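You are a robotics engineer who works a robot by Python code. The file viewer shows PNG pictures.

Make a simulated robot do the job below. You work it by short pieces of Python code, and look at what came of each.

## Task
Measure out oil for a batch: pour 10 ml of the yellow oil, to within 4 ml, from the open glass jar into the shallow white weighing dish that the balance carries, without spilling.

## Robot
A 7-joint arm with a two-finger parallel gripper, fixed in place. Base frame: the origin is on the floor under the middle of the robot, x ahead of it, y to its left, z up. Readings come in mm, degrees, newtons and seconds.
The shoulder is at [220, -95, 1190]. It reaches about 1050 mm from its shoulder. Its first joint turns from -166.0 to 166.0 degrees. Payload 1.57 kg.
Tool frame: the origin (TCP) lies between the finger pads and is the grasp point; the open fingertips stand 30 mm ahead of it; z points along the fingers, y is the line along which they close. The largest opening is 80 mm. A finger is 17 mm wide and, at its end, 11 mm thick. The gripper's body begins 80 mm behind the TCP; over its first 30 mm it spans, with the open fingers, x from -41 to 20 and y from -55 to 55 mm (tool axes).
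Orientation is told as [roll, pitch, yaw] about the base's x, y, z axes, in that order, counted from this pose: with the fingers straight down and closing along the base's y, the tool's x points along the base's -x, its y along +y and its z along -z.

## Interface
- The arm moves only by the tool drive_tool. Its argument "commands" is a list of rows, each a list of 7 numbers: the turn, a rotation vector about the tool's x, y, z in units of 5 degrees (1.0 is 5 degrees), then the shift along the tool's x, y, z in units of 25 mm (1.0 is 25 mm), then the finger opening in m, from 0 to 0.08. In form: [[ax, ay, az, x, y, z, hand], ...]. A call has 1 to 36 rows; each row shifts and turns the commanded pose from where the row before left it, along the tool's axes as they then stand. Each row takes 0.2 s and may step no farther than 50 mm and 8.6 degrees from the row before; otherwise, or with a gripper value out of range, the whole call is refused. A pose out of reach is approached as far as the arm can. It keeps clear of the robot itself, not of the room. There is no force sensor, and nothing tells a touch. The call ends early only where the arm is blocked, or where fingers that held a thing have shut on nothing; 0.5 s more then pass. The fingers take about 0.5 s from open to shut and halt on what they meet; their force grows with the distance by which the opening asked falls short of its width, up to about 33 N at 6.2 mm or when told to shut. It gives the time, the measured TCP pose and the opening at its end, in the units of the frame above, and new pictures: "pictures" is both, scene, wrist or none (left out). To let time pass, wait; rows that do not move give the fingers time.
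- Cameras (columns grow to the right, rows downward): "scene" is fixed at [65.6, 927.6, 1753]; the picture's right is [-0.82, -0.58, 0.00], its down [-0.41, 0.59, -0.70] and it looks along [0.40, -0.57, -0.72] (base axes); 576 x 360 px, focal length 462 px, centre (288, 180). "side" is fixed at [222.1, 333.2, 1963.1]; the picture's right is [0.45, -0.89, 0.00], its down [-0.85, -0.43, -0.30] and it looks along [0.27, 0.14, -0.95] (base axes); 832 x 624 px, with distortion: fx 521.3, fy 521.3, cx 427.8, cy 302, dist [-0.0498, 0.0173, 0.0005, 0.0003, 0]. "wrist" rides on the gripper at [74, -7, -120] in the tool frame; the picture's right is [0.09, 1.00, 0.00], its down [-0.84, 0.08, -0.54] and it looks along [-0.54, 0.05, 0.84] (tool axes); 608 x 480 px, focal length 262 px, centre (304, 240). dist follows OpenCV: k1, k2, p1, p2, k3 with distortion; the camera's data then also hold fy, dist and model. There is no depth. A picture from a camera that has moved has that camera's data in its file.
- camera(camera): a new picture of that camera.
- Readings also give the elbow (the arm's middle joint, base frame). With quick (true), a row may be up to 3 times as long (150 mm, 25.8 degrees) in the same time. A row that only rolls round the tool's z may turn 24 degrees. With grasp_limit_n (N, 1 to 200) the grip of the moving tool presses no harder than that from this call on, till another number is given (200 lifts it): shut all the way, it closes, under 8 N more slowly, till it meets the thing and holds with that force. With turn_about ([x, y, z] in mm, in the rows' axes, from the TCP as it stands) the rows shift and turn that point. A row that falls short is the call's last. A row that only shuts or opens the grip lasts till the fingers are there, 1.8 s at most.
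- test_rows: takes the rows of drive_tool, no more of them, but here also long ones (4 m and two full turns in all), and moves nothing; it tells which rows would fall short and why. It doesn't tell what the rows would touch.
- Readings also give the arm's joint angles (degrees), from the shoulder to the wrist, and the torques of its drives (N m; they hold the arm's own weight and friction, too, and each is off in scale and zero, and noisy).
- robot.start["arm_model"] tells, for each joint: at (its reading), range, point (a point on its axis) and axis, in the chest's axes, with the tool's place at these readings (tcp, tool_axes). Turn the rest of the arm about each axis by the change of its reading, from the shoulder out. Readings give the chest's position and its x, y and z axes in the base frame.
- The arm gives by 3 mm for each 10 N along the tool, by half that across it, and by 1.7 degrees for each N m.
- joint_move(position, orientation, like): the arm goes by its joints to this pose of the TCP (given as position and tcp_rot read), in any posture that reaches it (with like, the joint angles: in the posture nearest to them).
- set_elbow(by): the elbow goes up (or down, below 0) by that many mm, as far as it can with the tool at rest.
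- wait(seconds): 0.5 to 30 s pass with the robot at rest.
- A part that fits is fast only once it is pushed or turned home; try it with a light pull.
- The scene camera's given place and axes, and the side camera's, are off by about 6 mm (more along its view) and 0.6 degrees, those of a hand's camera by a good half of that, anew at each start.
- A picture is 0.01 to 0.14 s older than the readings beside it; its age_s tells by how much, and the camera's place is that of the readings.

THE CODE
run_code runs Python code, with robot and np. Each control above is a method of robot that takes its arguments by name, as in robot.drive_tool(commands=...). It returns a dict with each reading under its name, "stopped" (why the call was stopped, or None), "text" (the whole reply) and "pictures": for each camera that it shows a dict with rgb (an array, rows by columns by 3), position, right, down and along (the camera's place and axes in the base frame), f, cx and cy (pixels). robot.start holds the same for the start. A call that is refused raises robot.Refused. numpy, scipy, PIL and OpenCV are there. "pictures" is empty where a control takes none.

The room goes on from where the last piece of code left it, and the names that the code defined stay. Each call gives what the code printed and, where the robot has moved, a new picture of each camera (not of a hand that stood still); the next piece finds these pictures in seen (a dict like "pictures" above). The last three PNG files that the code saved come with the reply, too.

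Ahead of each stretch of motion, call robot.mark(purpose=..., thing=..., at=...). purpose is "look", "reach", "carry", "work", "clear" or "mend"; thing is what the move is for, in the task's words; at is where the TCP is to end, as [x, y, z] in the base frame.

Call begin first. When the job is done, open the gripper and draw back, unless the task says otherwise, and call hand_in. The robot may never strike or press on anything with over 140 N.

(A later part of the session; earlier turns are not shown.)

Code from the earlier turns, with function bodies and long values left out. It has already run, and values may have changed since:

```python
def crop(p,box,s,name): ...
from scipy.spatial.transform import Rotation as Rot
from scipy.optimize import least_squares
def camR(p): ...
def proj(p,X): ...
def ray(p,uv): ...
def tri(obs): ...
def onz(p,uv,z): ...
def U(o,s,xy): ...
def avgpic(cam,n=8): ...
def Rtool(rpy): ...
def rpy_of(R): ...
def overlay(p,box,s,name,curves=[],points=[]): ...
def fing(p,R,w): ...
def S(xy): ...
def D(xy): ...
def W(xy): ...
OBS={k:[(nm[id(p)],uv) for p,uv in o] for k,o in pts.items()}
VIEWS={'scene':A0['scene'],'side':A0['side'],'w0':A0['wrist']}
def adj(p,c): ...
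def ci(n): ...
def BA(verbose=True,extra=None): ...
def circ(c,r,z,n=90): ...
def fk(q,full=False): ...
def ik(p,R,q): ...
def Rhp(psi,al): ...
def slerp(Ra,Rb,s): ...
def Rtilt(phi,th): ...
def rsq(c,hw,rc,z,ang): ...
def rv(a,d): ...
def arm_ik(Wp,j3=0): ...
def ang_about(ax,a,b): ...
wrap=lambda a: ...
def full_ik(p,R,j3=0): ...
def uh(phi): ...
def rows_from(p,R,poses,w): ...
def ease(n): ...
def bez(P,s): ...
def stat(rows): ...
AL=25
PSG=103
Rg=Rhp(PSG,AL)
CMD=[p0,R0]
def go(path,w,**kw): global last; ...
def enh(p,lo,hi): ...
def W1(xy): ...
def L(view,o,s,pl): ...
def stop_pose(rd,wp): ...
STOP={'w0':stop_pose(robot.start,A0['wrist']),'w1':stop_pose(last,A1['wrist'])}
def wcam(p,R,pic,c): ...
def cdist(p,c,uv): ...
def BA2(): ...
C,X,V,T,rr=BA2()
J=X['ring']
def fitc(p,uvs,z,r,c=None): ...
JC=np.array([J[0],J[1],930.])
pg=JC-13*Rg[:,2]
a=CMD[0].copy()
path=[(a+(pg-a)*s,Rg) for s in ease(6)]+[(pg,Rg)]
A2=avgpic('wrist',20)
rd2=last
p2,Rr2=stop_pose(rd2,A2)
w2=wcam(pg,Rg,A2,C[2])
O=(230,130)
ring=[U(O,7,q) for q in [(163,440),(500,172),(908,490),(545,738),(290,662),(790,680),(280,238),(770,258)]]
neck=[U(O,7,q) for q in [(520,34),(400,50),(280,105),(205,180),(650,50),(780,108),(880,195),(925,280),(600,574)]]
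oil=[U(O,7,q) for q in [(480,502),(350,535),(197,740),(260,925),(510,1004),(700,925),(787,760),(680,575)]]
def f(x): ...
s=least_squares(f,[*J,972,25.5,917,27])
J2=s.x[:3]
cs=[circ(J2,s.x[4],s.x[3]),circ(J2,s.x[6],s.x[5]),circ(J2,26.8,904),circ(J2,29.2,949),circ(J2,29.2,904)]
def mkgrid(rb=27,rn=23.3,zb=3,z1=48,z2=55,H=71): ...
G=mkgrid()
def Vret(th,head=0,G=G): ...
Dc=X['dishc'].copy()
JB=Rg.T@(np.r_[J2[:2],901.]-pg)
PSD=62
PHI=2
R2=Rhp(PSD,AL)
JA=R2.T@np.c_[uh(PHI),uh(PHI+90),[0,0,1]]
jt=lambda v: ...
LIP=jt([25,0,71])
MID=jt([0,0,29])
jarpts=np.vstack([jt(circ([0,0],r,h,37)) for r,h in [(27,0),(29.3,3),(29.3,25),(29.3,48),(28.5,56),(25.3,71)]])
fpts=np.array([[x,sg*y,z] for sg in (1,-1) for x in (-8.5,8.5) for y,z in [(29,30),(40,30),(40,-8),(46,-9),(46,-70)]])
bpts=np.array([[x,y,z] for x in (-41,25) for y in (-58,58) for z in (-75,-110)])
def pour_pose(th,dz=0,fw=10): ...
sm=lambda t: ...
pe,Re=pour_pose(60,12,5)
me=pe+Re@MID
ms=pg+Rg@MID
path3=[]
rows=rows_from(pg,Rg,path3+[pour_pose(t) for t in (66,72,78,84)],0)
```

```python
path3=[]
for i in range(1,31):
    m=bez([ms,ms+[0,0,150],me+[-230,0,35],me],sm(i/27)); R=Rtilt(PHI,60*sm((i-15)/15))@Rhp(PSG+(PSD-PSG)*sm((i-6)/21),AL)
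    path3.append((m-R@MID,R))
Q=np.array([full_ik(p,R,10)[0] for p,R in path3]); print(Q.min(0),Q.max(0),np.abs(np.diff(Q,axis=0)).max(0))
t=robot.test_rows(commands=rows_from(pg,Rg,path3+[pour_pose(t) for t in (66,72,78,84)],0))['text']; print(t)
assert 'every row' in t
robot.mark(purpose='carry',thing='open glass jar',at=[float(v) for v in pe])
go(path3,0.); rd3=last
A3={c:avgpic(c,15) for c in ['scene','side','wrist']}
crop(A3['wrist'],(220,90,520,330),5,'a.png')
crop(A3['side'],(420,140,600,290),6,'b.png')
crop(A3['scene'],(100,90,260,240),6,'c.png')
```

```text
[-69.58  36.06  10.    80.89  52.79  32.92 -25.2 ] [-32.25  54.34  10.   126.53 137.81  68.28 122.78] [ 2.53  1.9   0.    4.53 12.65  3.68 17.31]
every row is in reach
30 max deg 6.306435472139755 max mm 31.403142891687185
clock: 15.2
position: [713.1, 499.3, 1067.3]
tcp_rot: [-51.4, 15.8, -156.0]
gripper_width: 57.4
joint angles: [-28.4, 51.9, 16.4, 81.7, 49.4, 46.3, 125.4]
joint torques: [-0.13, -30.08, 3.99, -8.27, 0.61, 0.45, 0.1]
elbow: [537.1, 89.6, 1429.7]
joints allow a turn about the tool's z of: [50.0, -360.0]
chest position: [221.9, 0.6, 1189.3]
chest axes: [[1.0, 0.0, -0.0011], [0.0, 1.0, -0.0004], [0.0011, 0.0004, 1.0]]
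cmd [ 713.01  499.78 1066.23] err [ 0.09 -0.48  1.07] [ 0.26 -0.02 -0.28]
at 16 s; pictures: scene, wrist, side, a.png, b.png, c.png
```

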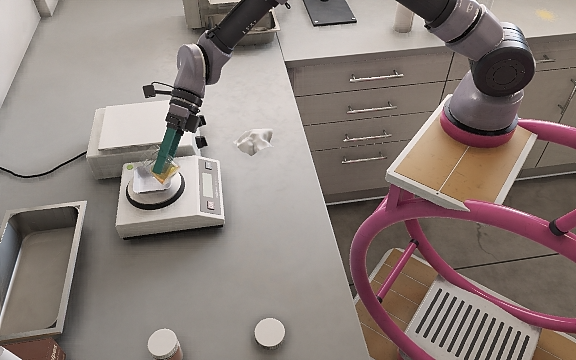

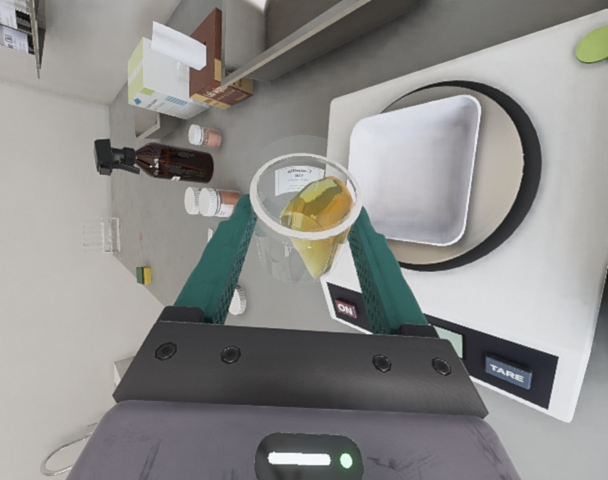

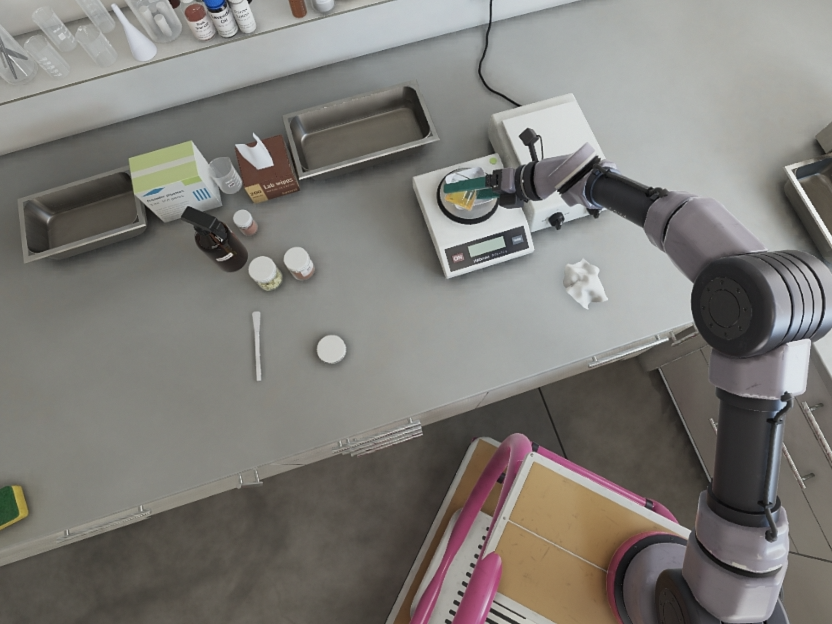

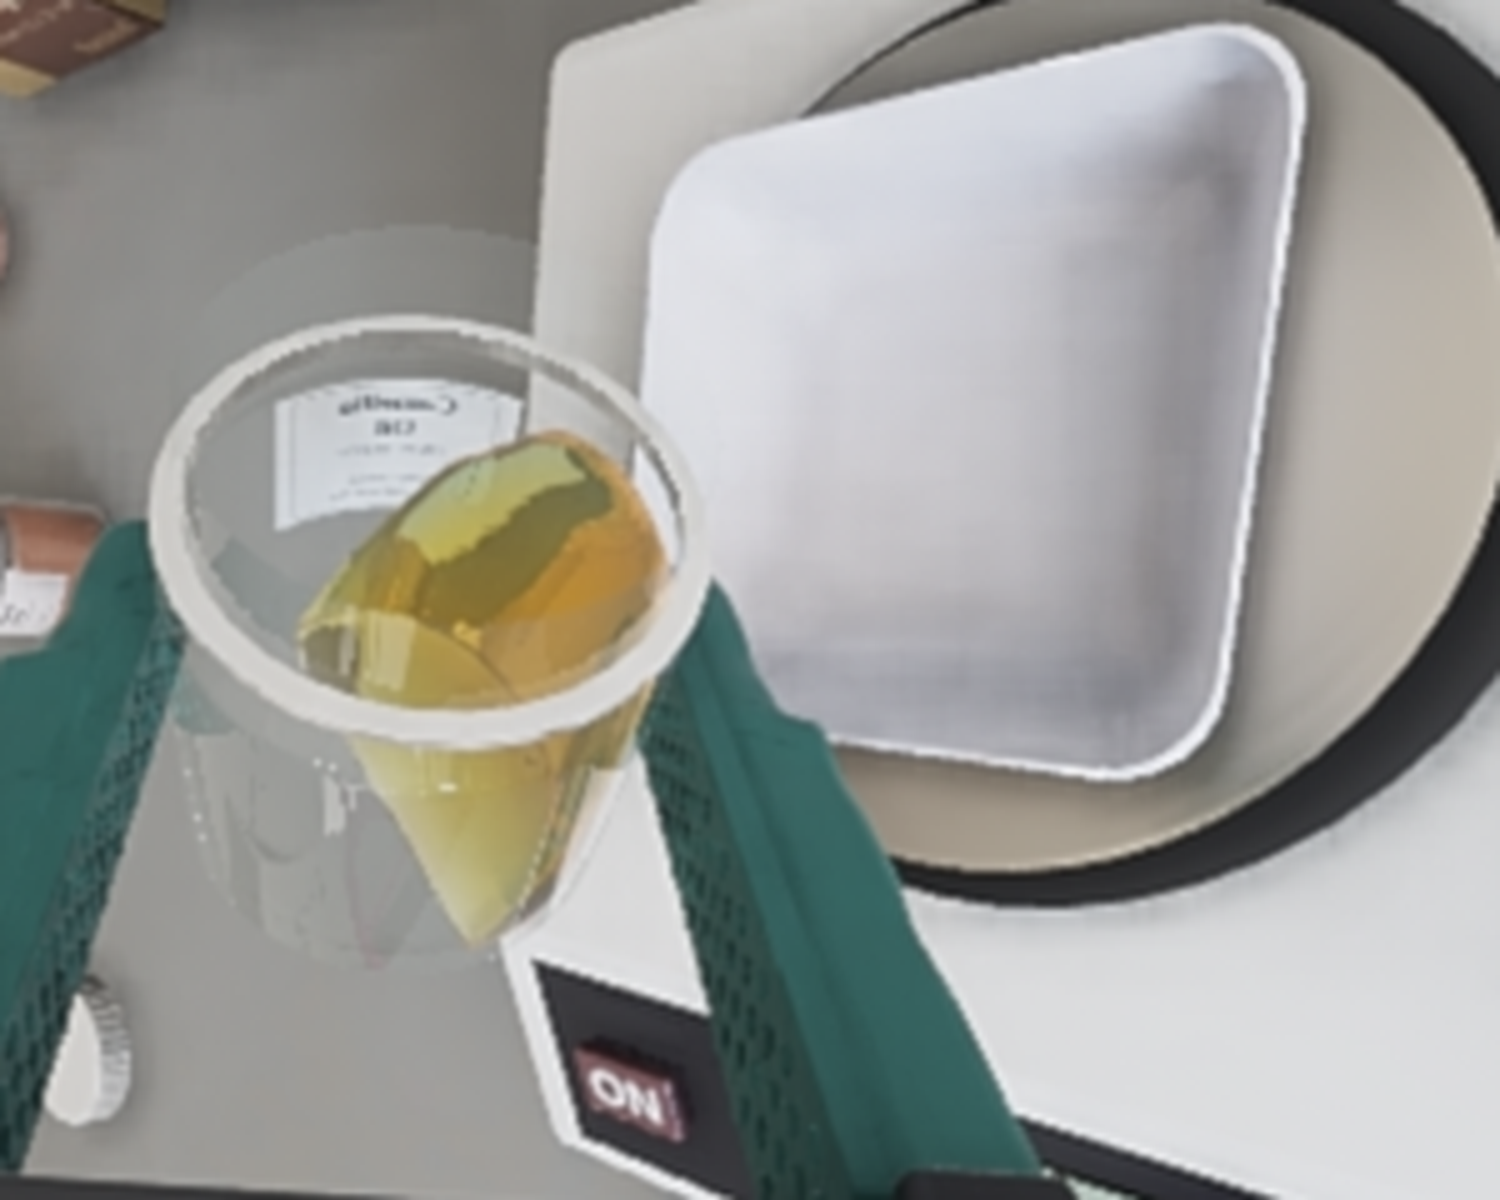

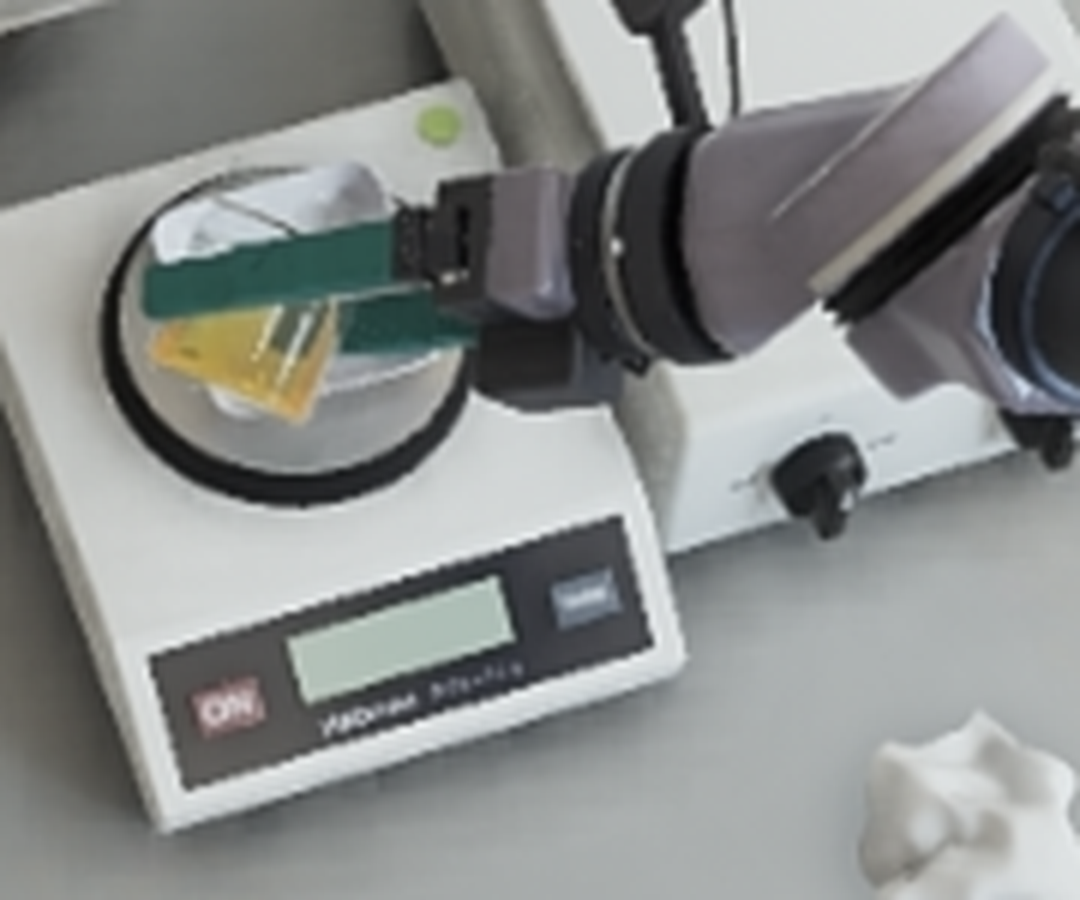

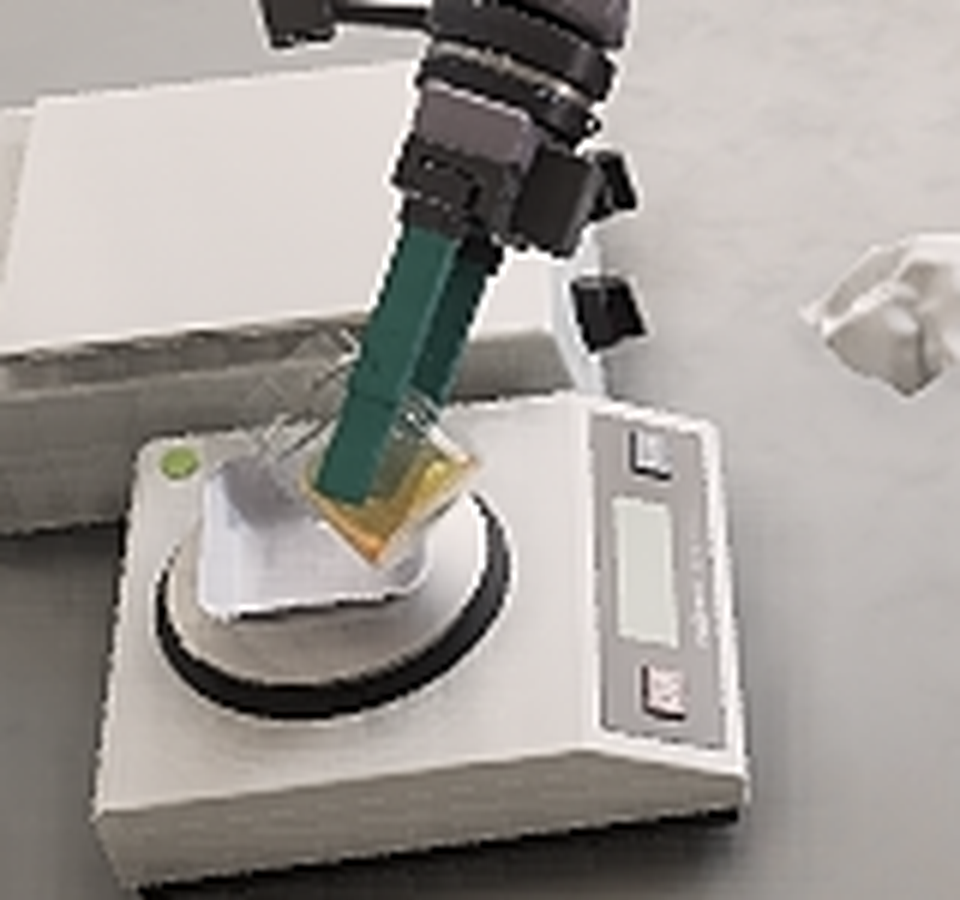

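```python
STOP['w3']=stop_pose(rd3,A3['wrist']); VIEWS['w3']=A3['wrist']; print(STOP['w3'][0]-CMD[0])
O=(220,90)
OBS['on'].append(('w3',U(O,5,(629,1094)))); OBS['tare'].append(('w3',np.array([507.5,374.5])))
C_old=C.copy()
C,X,V,T,rr=BA2()
w3=V['w3']
rim=[U(O,5,q) for q in [(800,118),(1000,71),(1150,33),(1225,21),(1285,50),(1306,110),(1283,330),(1258,530),(1235,660),(1200,750),(1120,781),(1000,768),(850,747),(645,350),(652,240),(680,170),(730,138)]]
rim_s=[U((430,155),12,q) for q in [(240,228),(350,195),(450,165),(185,320),(240,470),(290,580),(370,658),(500,622),(700,562),(775,495),(700,315),(640,180)]]
rim_c=[U((115,150),12,q) for q in [(222,350),(218,470),(400,505),(580,478),(680,250),(680,380),(480,168),(340,183)]]
def pdist(P,uv):
    a=P[:-1];b=P[1:];d=b-a;t=np.clip(((uv-a)*d).sum(1)/((d*d).sum(1)+1e-12),0,1); e=uv-a-t[:,None]*d; n=np.linalg.norm(e,axis=1); i=n.argmin()
    return n[i]*np.sign(d[i,0]*e[i,1]-d[i,1]*e[i,0])
def f(x):
    c=rsq(x[:2],x[3],x[4],x[2],x[5]); return [pdist(proj(p,c),u) for p,us in ((w3,rim),(V['side'],rim_s),(V['scene'],rim_c)) for u in us]
s=least_squares(f,[*Dc,42,10,47]); print(s.x,s.fun); DF=s.x; print(T['w3'][0]-CMD[0])
def surf(th,Vol,G=G,prof=([3,5,48,55,71],[25,27,27,23.3,23.3])):
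    Xg,Zg,Wg,rn,H=G; t=np.radians(th); h=(Zg*np.cos(t)-Xg*np.sin(t)).ravel(); o=np.argsort(h); lv=h[o][np.searchsorted(np.cumsum(Wg.ravel()[o]),Vol)]
    z=np.arange(3,71.01,.1); r=np.interp(z,*prof); x=(z*np.cos(t)-lv)/np.sin(t); m=np.abs(x)<r; y=np.sqrt(r[m]**2-x[m]**2)
    P=np.r_[np.c_[x[m],y,z[m]],np.c_[x[m],-y,z[m]][::-1]]; return jt(np.r_[P,P[:1]])
def tcam(pic): return wcam(np.zeros(3),np.eye(3),pic,C_old[2])
overlay(tcam(A3['wrist']),(240,125,380,295),7,'a.png',[surf(60,30.5),surf(60,20.5),jt(circ([0,0],27,56.5)),jt(circ([0,0],24.8,71.2))])
overlay(w3,(300,60,560,290),5,'b.png',[rsq(DF[:2],DF[3],DF[4],DF[2],DF[5]),rsq(DF[:2],30,7,DF[2]-24,DF[5]),circ(DF,60,DF[2]-25)]);
```

```text
[-0.88 -0.19  0.61]
[[-1.59 -0.41  1.49  0.01  0.61 -0.03]
 [ 0.69 -0.45  7.19 -0.16  0.34 -0.12]
 [ 0.54  0.37 -4.79  0.15 -0.28  0.17]]
[[-0.43  0.55  0.48  0.01  0.04  0.01]
 [-0.3  -0.49  0.   -0.03 -0.02  0.  ]
 [-0.12 -0.73  0.13 -0.07  0.01  0.01]]
41.87710835217433
{'ring': np.float64(27.112590578212174), 'lid': np.float64(28.602906538522145), 'lid2': np.float64(26.015814334373964), 'lid3': np.float64(27.647782729003467)}
lid [338.47 621.19 912.95] [ 0.34  0.23 -0.49  0.41 -0.48  0.21]
green [857.75 500.48 966.54] [ 0.25  0.34  0.22 -0.13  0.16  0.21]
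tare [713.06 377.25 956.65] [-0.22 -0.25 -0.06  0.19 -0.13 -0.05  0.03  0.01]
lcdTR [705.91 408.83 959.78] [-0.18 -0.32 -0.01 -0.04 -0.04 -0.37]
lcdBR [690.07 393.01 951.46] [0.22 0.27 0.08 0.07 0.01 0.38]
on [620.2  471.35 955.71] [-0.16  0.18 -0.01 -0.1   0.01  0.08]
dishc [755.27 512.07 998.23] [ 0.15  0.07  0.03 -0.14]
panc [754.83 512.36 974.23] [ 0.3   0.14  0.03 -0.27]
screw [323.29 182.58 996.67] [-0.11  0.34 -0.28 -0.12]
lid2 [464.35 766.8  965.98] [-0.36 -0.24  0.04  0.   -0.09 -0.24]
tray1 [854.82 630.72 963.84] [-0.06 -0.05  0.02 -0.01]
tray2 [629.14 859.71 962.26] [ 0.04  0.06  0.21 -0.19  0.15 -0.16]
hp2 [938.6  275.27 998.11] [-0.18 -0.2   0.32  0.11]
lid3 [413.97 821.16 964.71] [-0.29  0.21]
spat [215.21 723.21 902.82] [-0.35  0.18  0.04 -0.03]
ring [259.23 546.12 957.27] []
ring [-0.19 -0.23  0.14 -0.47  0.12 -0.25 -0.09  0.16  0.31  0.22  0.11  0.37  0.2   0.25  0.28  0.28  0.26 -0.09 -0.09 -0.12  0.25 -0.21  0.23  0.26
 -0.34 -0.39 -0.16  0.15  0.39 -0.24]
lid [ 0.34  0.16  0.39 -0.31 -0.15 -0.92  0.14 -0.1 ]
lid2 [-0.74  0.29 -0.24  0.26  0.63  1.46]
lid3 [-0.45  1.16 -0.69  0.52  1.81  1.05]
[ 0.61  0.28  0.58 -0.28 -1.03 -0.16 -0.29 -0.41  0.03  0.24 -0.42  0.08  0.72 -0.78  0.34  0.18  0.36 -0.01 -0.9  -0.36 -0.13  0.37  0.38 -0.3 ]
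[ 754.25  512.4  1001.05   42.75   13.27   45.45] [ 0.39 -0.03  0.19  0.27 -0.43 -0.4   0.3   0.43 -0.82  0.32  0.03  0.07 -0.21 -0.69 -0.36  0.18 -0.11  0.32  0.35  0.39 -0.11  0.22 -0.29  0.35
  0.24  0.3   0.41 -0.12 -0.27 -0.07 -0.59  0.47  0.14  0.18  0.23  0.58  0.75]
[-1.   -0.92  0.74]
at 16 s; pictures: a.png, b.png
```

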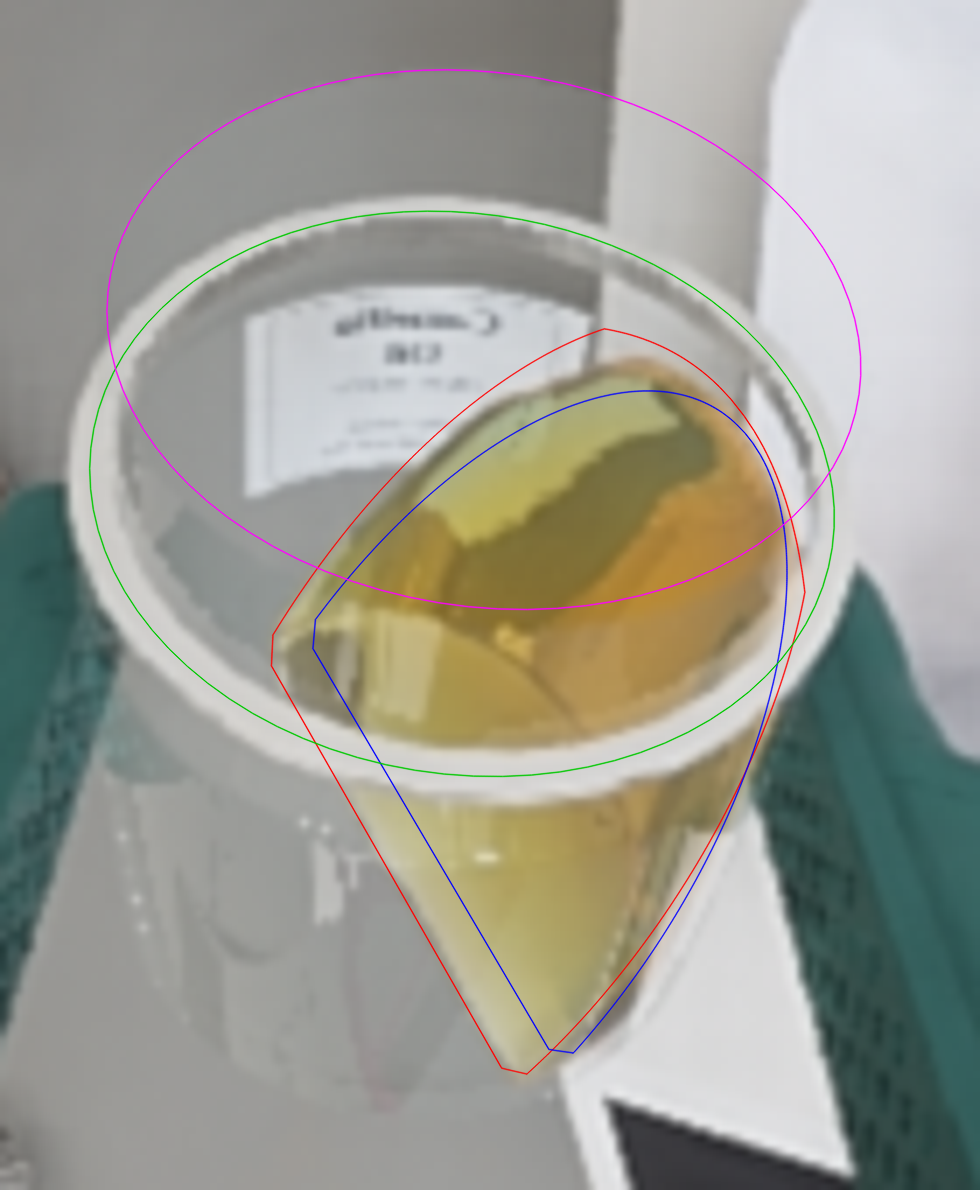

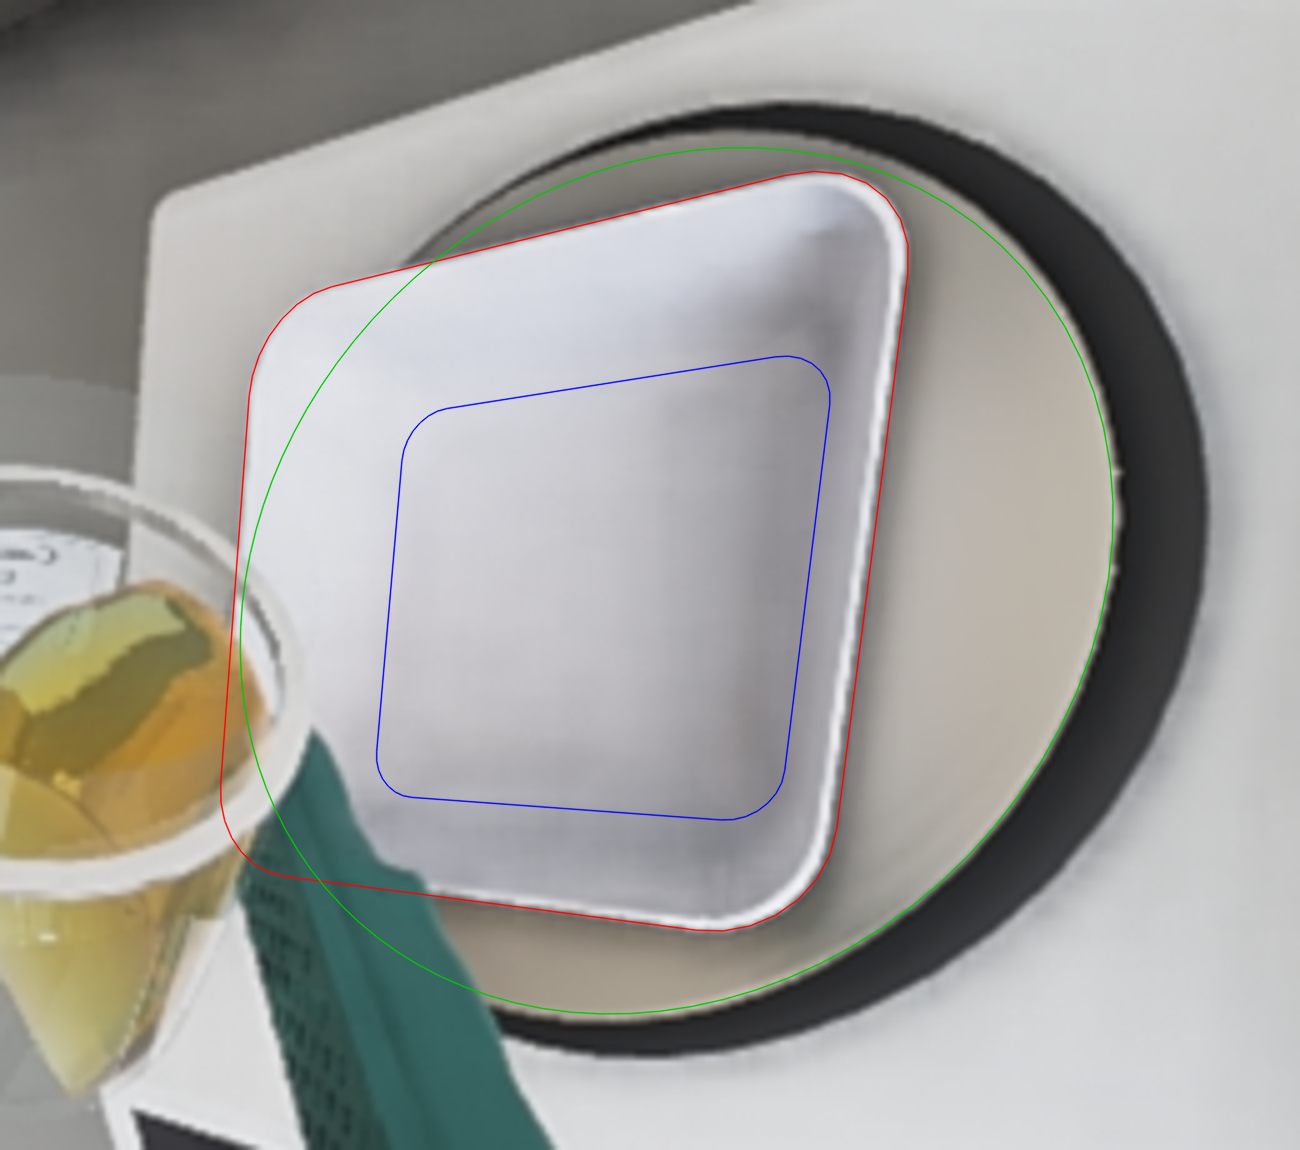

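```python
Dc=np.array([755.2,513.2,1000.3])
FW=8
path=[pour_pose(60+12.5*s,9.5*(1-s),5+(FW-5)*s) for s in ease(12)]
robot.mark(purpose='work',thing='pour oil from the jar into the weighing dish',at=[float(v) for v in pour_pose(79,0,FW)[0]])
go(path,0.); TH=72.5
A4=avgpic('wrist',8)
G=mkgrid(z1=42,z2=54); PR=([3,5,42,54,71],[25,27,27,23.3,23.3])
print([(t,round(Vret(t,0,G),1)) for t in range(70,84,2)])
overlay(tcam(A4),(240,125,380,295),7,'a.png',[surf(TH,30,G,PR),surf(TH,20,G,PR)])
crop(A4,(220,70,540,310),5,'b.png')
```

```text
12 max deg 1.548032407407417 max mm 1.8545330820880452
clock: 18.1
position: [719.6, 500.5, 1056.8]
tcp_rot: [-56.3, 4.3, -156.8]
gripper_width: 57.4
joint angles: [-28.6, 56.6, 14.3, 74.4, 43.8, 59.1, 133.2]
joint torques: [0.28, -31.03, 4.23, -8.79, 0.72, 0.63, 0.03]
elbow: [553.8, 99.2, 1395.5]
joints allow a turn about the tool's z of: [50.0, -360.0]
chest position: [222.0, 0.6, 1189.3]
chest axes: [[1.0, 0.0, -0.0012], [0.0, 1.0, -0.0004], [0.0012, 0.0004, 1.0]]
cmd [ 719.46  501.74 1056.72] err [ 0.14 -1.24  0.08] [ 0.46 -0.05 -0.3 ]
[(70, np.float64(37.3)), (72, np.float64(32.9)), (74, np.float64(28.6)), (76, np.float64(24.6)), (78, np.float64(20.8)), (80, np.float64(17.2)), (82, np.float64(13.8))]
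at 19 s; pictures: scene, wrist, side, a.png, b.png
```

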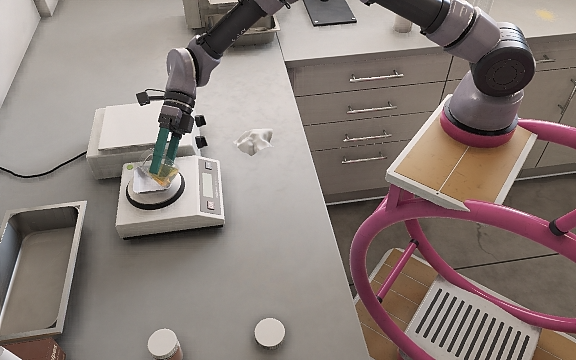

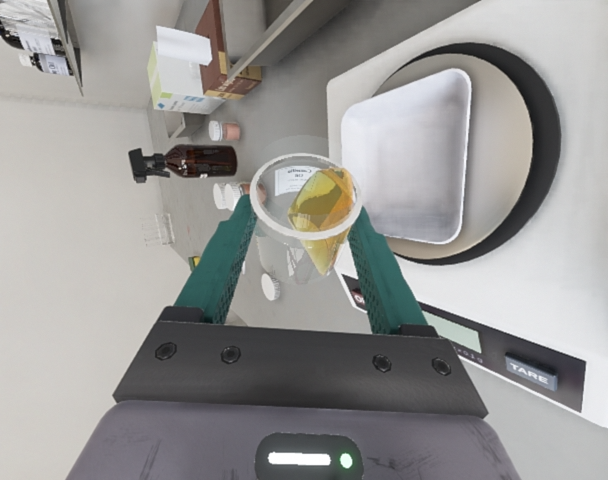

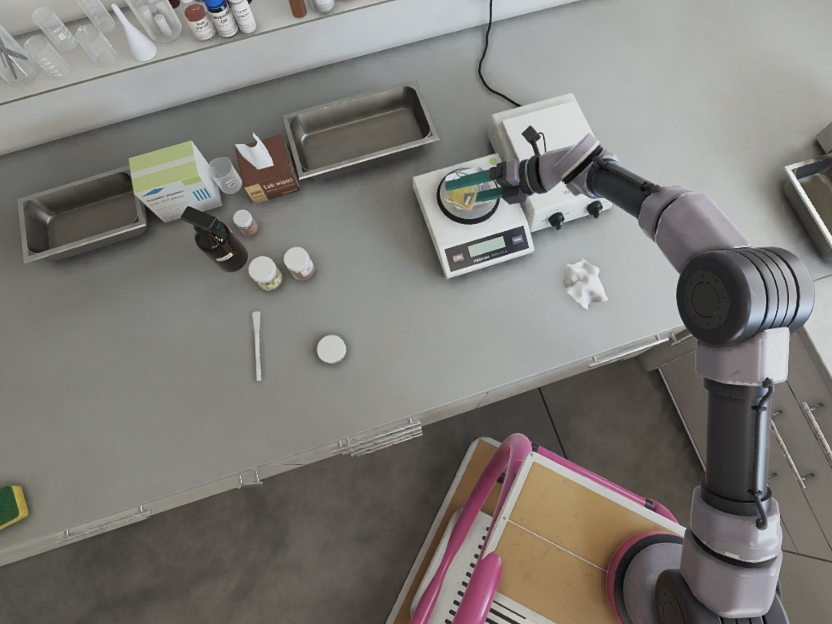

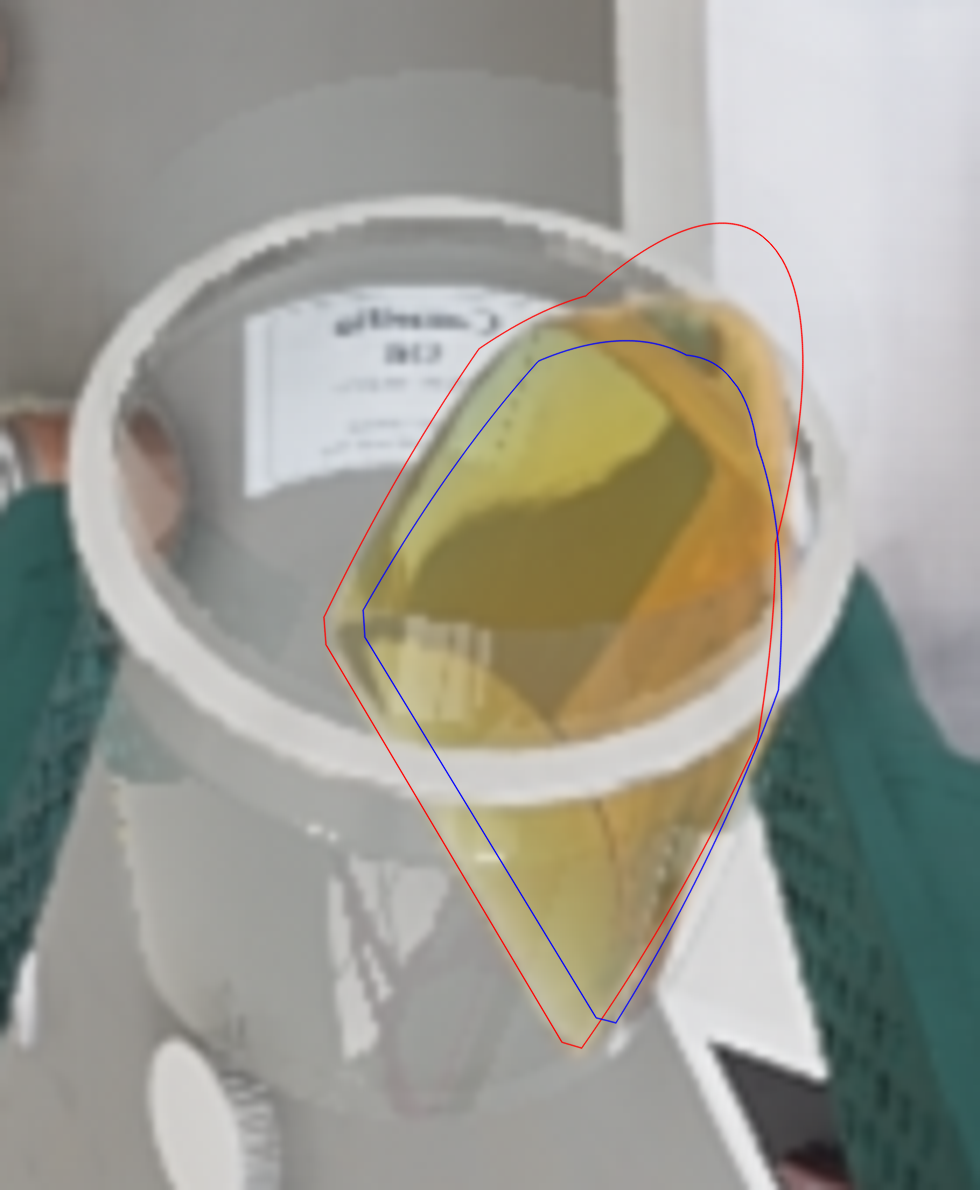

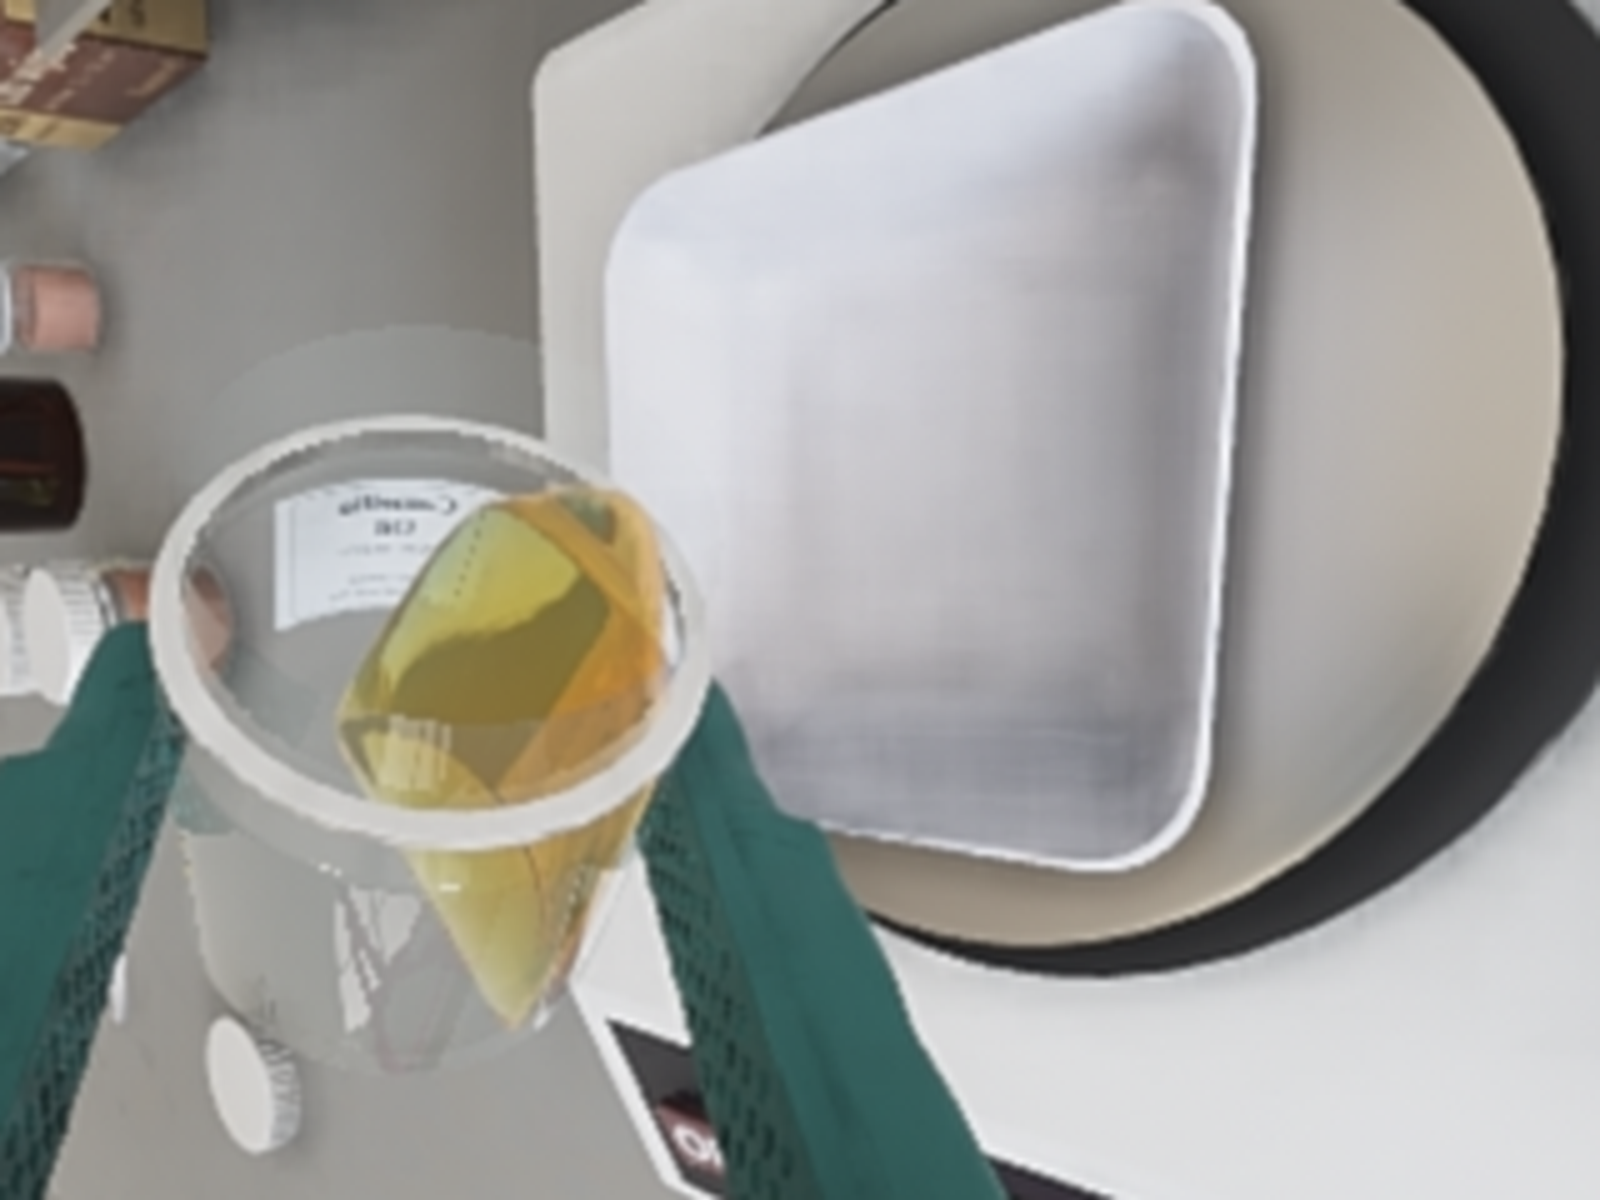

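```python
O7=(240,125); tc=tcam(A4)
OUT=[(60,[(278,640),(330,560),(400,480),(450,425),(490,397),(540,377),(590,365),(640,357),(680,368),(730,415),(770,480),(785,520),(355,790),(430,930),(490,1040)]),
(72.5,[(332,620),(360,555),(410,470),(470,385),(520,330),(560,312),(620,302),(700,298),(745,315),(775,360),(785,430),(370,700),(425,805),(500,935),(560,1035)])]
from scipy.optimize import brentq
def prof(m):
    rb,zb,z1,z2,rn=m; z=np.linspace(zb,71.2,500); return z,np.interp(z,[zb,zb+1.5,z1,z2,72],[rb-1.5,rb,rb,rn,rn])
def vol(m,th,lv):
    z,r=prof(m); t=np.radians(th); u=np.clip((z*np.cos(t)-lv)/np.sin(t)/r,-1,1); A=r*r*(np.arccos(u)-u*np.sqrt(1-u*u)); return ((A[1:]+A[:-1])/2*np.diff(z)).sum()/1000
def surf2(m,th,Vv):
    lv=brentq(lambda l:vol(m,th,l)-Vv,-40,60); z,r=prof(m); t=np.radians(th); x=(z*np.cos(t)-lv)/np.sin(t); k=np.abs(x)<r; y=np.sqrt(r[k]**2-x[k]**2)
    P=np.r_[np.c_[x[k],y,z[k]],np.c_[x[k],-y,z[k]][::-1]]; return jt(np.r_[P,P[:1]])
def vret(m,th,head=0): t=np.radians(th); return vol(m,th,71.2*np.cos(t)-m[4]*np.sin(t)+head)
def f(x):
    r=[]
    for th,pl in OUT:
        P=proj(tc,surf2(x[1:],th,x[0])); r+=[pdist(P,U(O7,7,q)) for q in pl]
    return r+[(x[1]-26.8)/.4,(x[2]-2.7)/.8,(x[5]-22.8)/.8]
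s=least_squares(f,[28,26.8,3,45,53,22.7],diff_step=3e-3); print(s.x,s.fun); V0=s.x[0]; M=s.x[1:]
print([(t,round(vret(M,t),1),round(vret(M,t,1),1)) for t in range(72,88,1)])
overlay(tc,(240,125,380,295),7,'a.png',[surf2(M,72.5,V0)])
overlay(tcam(A3['wrist']),(240,125,380,295),7,'b.png',[surf2(M,60,V0)]);
```

```text
[28.54 27.17  2.39 43.92 57.52 22.54] [-0.12 -0.37 -0.35 -1.3  -1.01  0.36  1.37 -0.66 -1.19 -0.38 -0.45 -0.73  0.31 -0.38 -0.78  0.27 -0.44 -0.27  0.35  0.55  0.44  0.82  1.56  0.29
 -1.   -1.63  0.54 -0.39 -0.69 -0.64  0.93 -0.38 -0.33]
[(72, np.float64(36.6), np.float64(39.7)), (73, np.float64(34.3), np.float64(37.4)), (74, np.float64(32.1), np.float64(35.2)), (75, np.float64(30.0), np.float64(33.0)), (76, np.float64(27.9), np.float64(30.8)), (77, np.float64(25.8), np.float64(28.7)), (78, np.float64(23.8), np.float64(26.6)), (79, np.float64(21.9), np.float64(24.6)), (80, np.float64(20.0), np.float64(22.6)), (81, np.float64(18.1), np.float64(20.7)), (82, np.float64(16.4), np.float64(18.9)), (83, np.float64(14.6), np.float64(17.1)), (84, np.float64(13.0), np.float64(15.3)), (85, np.float64(11.3), np.float64(13.6)), (86, np.float64(9.8), np.float64(12.0)), (87, np.float64(8.3), np.float64(10.4))]
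at 19 s; pictures: a.png, b.png
```

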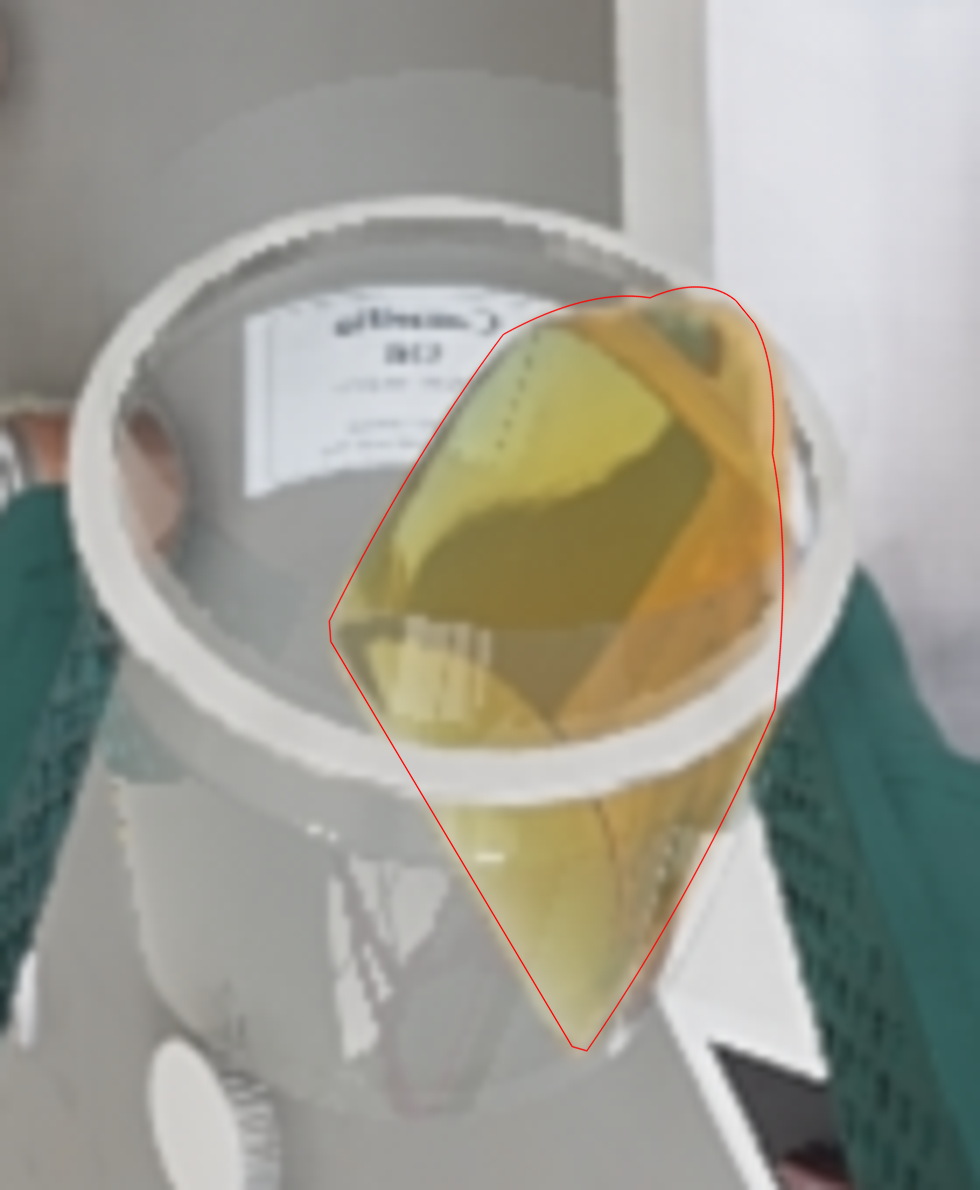

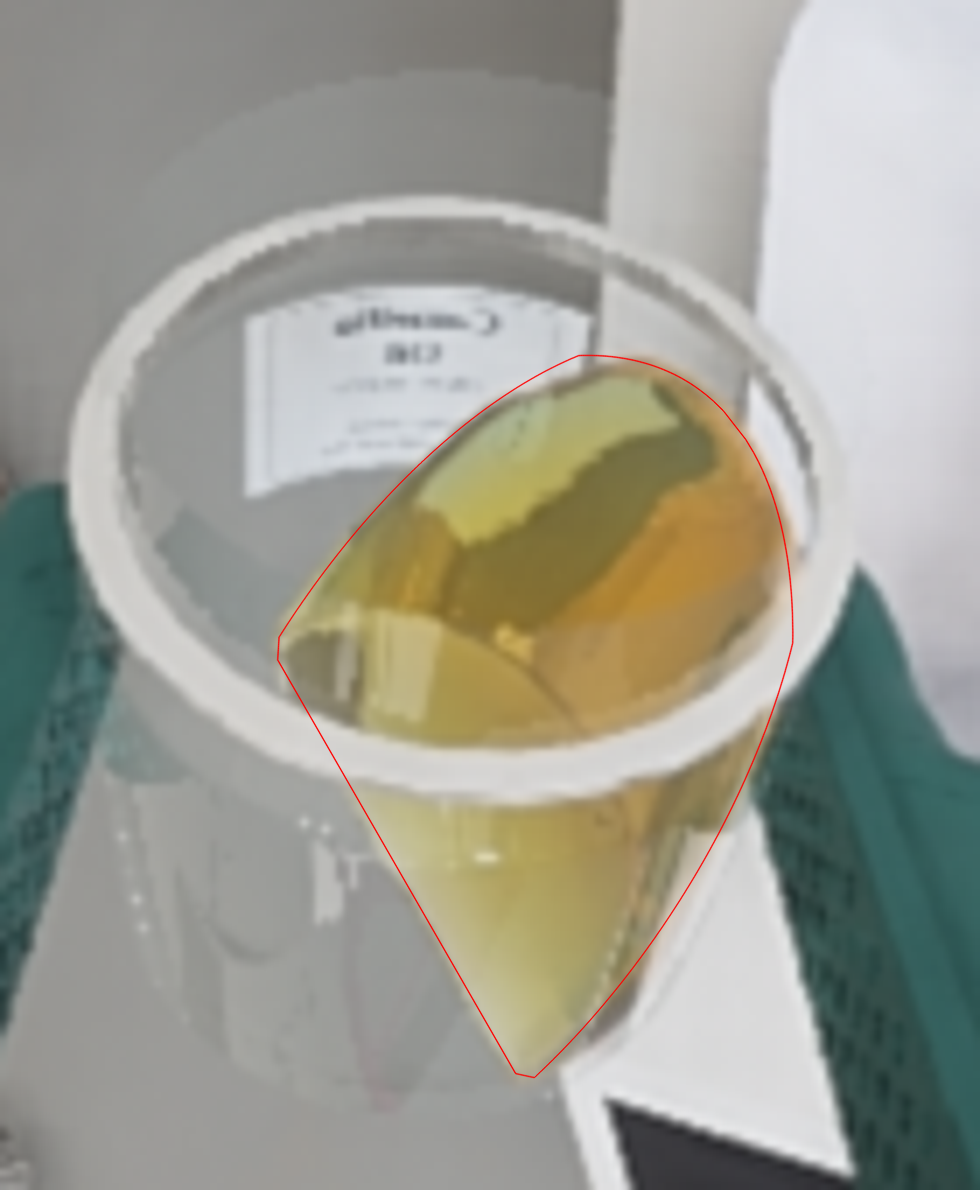

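```python
def tilt_to(th,n,**kw):
    global TH
    r=go([pour_pose(TH+(th-TH)*s,0,FW) for s in ease(n)],0.,**kw); TH=th; return r
r=tilt_to(79,9,pictures='wrist'); B1=r['pictures']['wrist']
r=robot.wait(seconds=1.5); print(r['clock'])
B2=robot.camera(camera='wrist')['pictures']['wrist']
crop(B1,(220,60,540,310),4,'a.png'); crop(B2,(220,60,540,310),4,'b.png')
overlay(tcam(B2),(240,125,380,295),7,'c.png',[surf2(M,TH,V0),surf2(M,TH,V0-10)]);
```

```text
9 max deg 1.0788751714677507 max mm 0.42551962662130893
clock: 20.6
position: [722.6, 501.6, 1055.6]
tcp_rot: [-58.4, -1.9, -156.8]
gripper_width: 57.4
joint angles: [-28.7, 59.0, 13.6, 70.4, 41.2, 65.7, 137.3]
joint torques: [0.37, -31.9, 4.19, -8.86, 0.86, 0.67, 0.02]
elbow: [561.4, 100.3, 1380.9]
joints allow a turn about the tool's z of: [40.0, -360.0]
chest position: [222.0, 0.6, 1189.3]
chest axes: [[1.0, 0.0, -0.0012], [0.0, 1.0, -0.0004], [0.0012, 0.0004, 1.0]]
cmd [ 721.84  501.82 1056.36] err [ 0.76 -0.22 -0.76] [ 0.14 -0.02 -0.29]
22.2
at 22 s; pictures: scene, wrist, side, a.png, b.png, c.png
```

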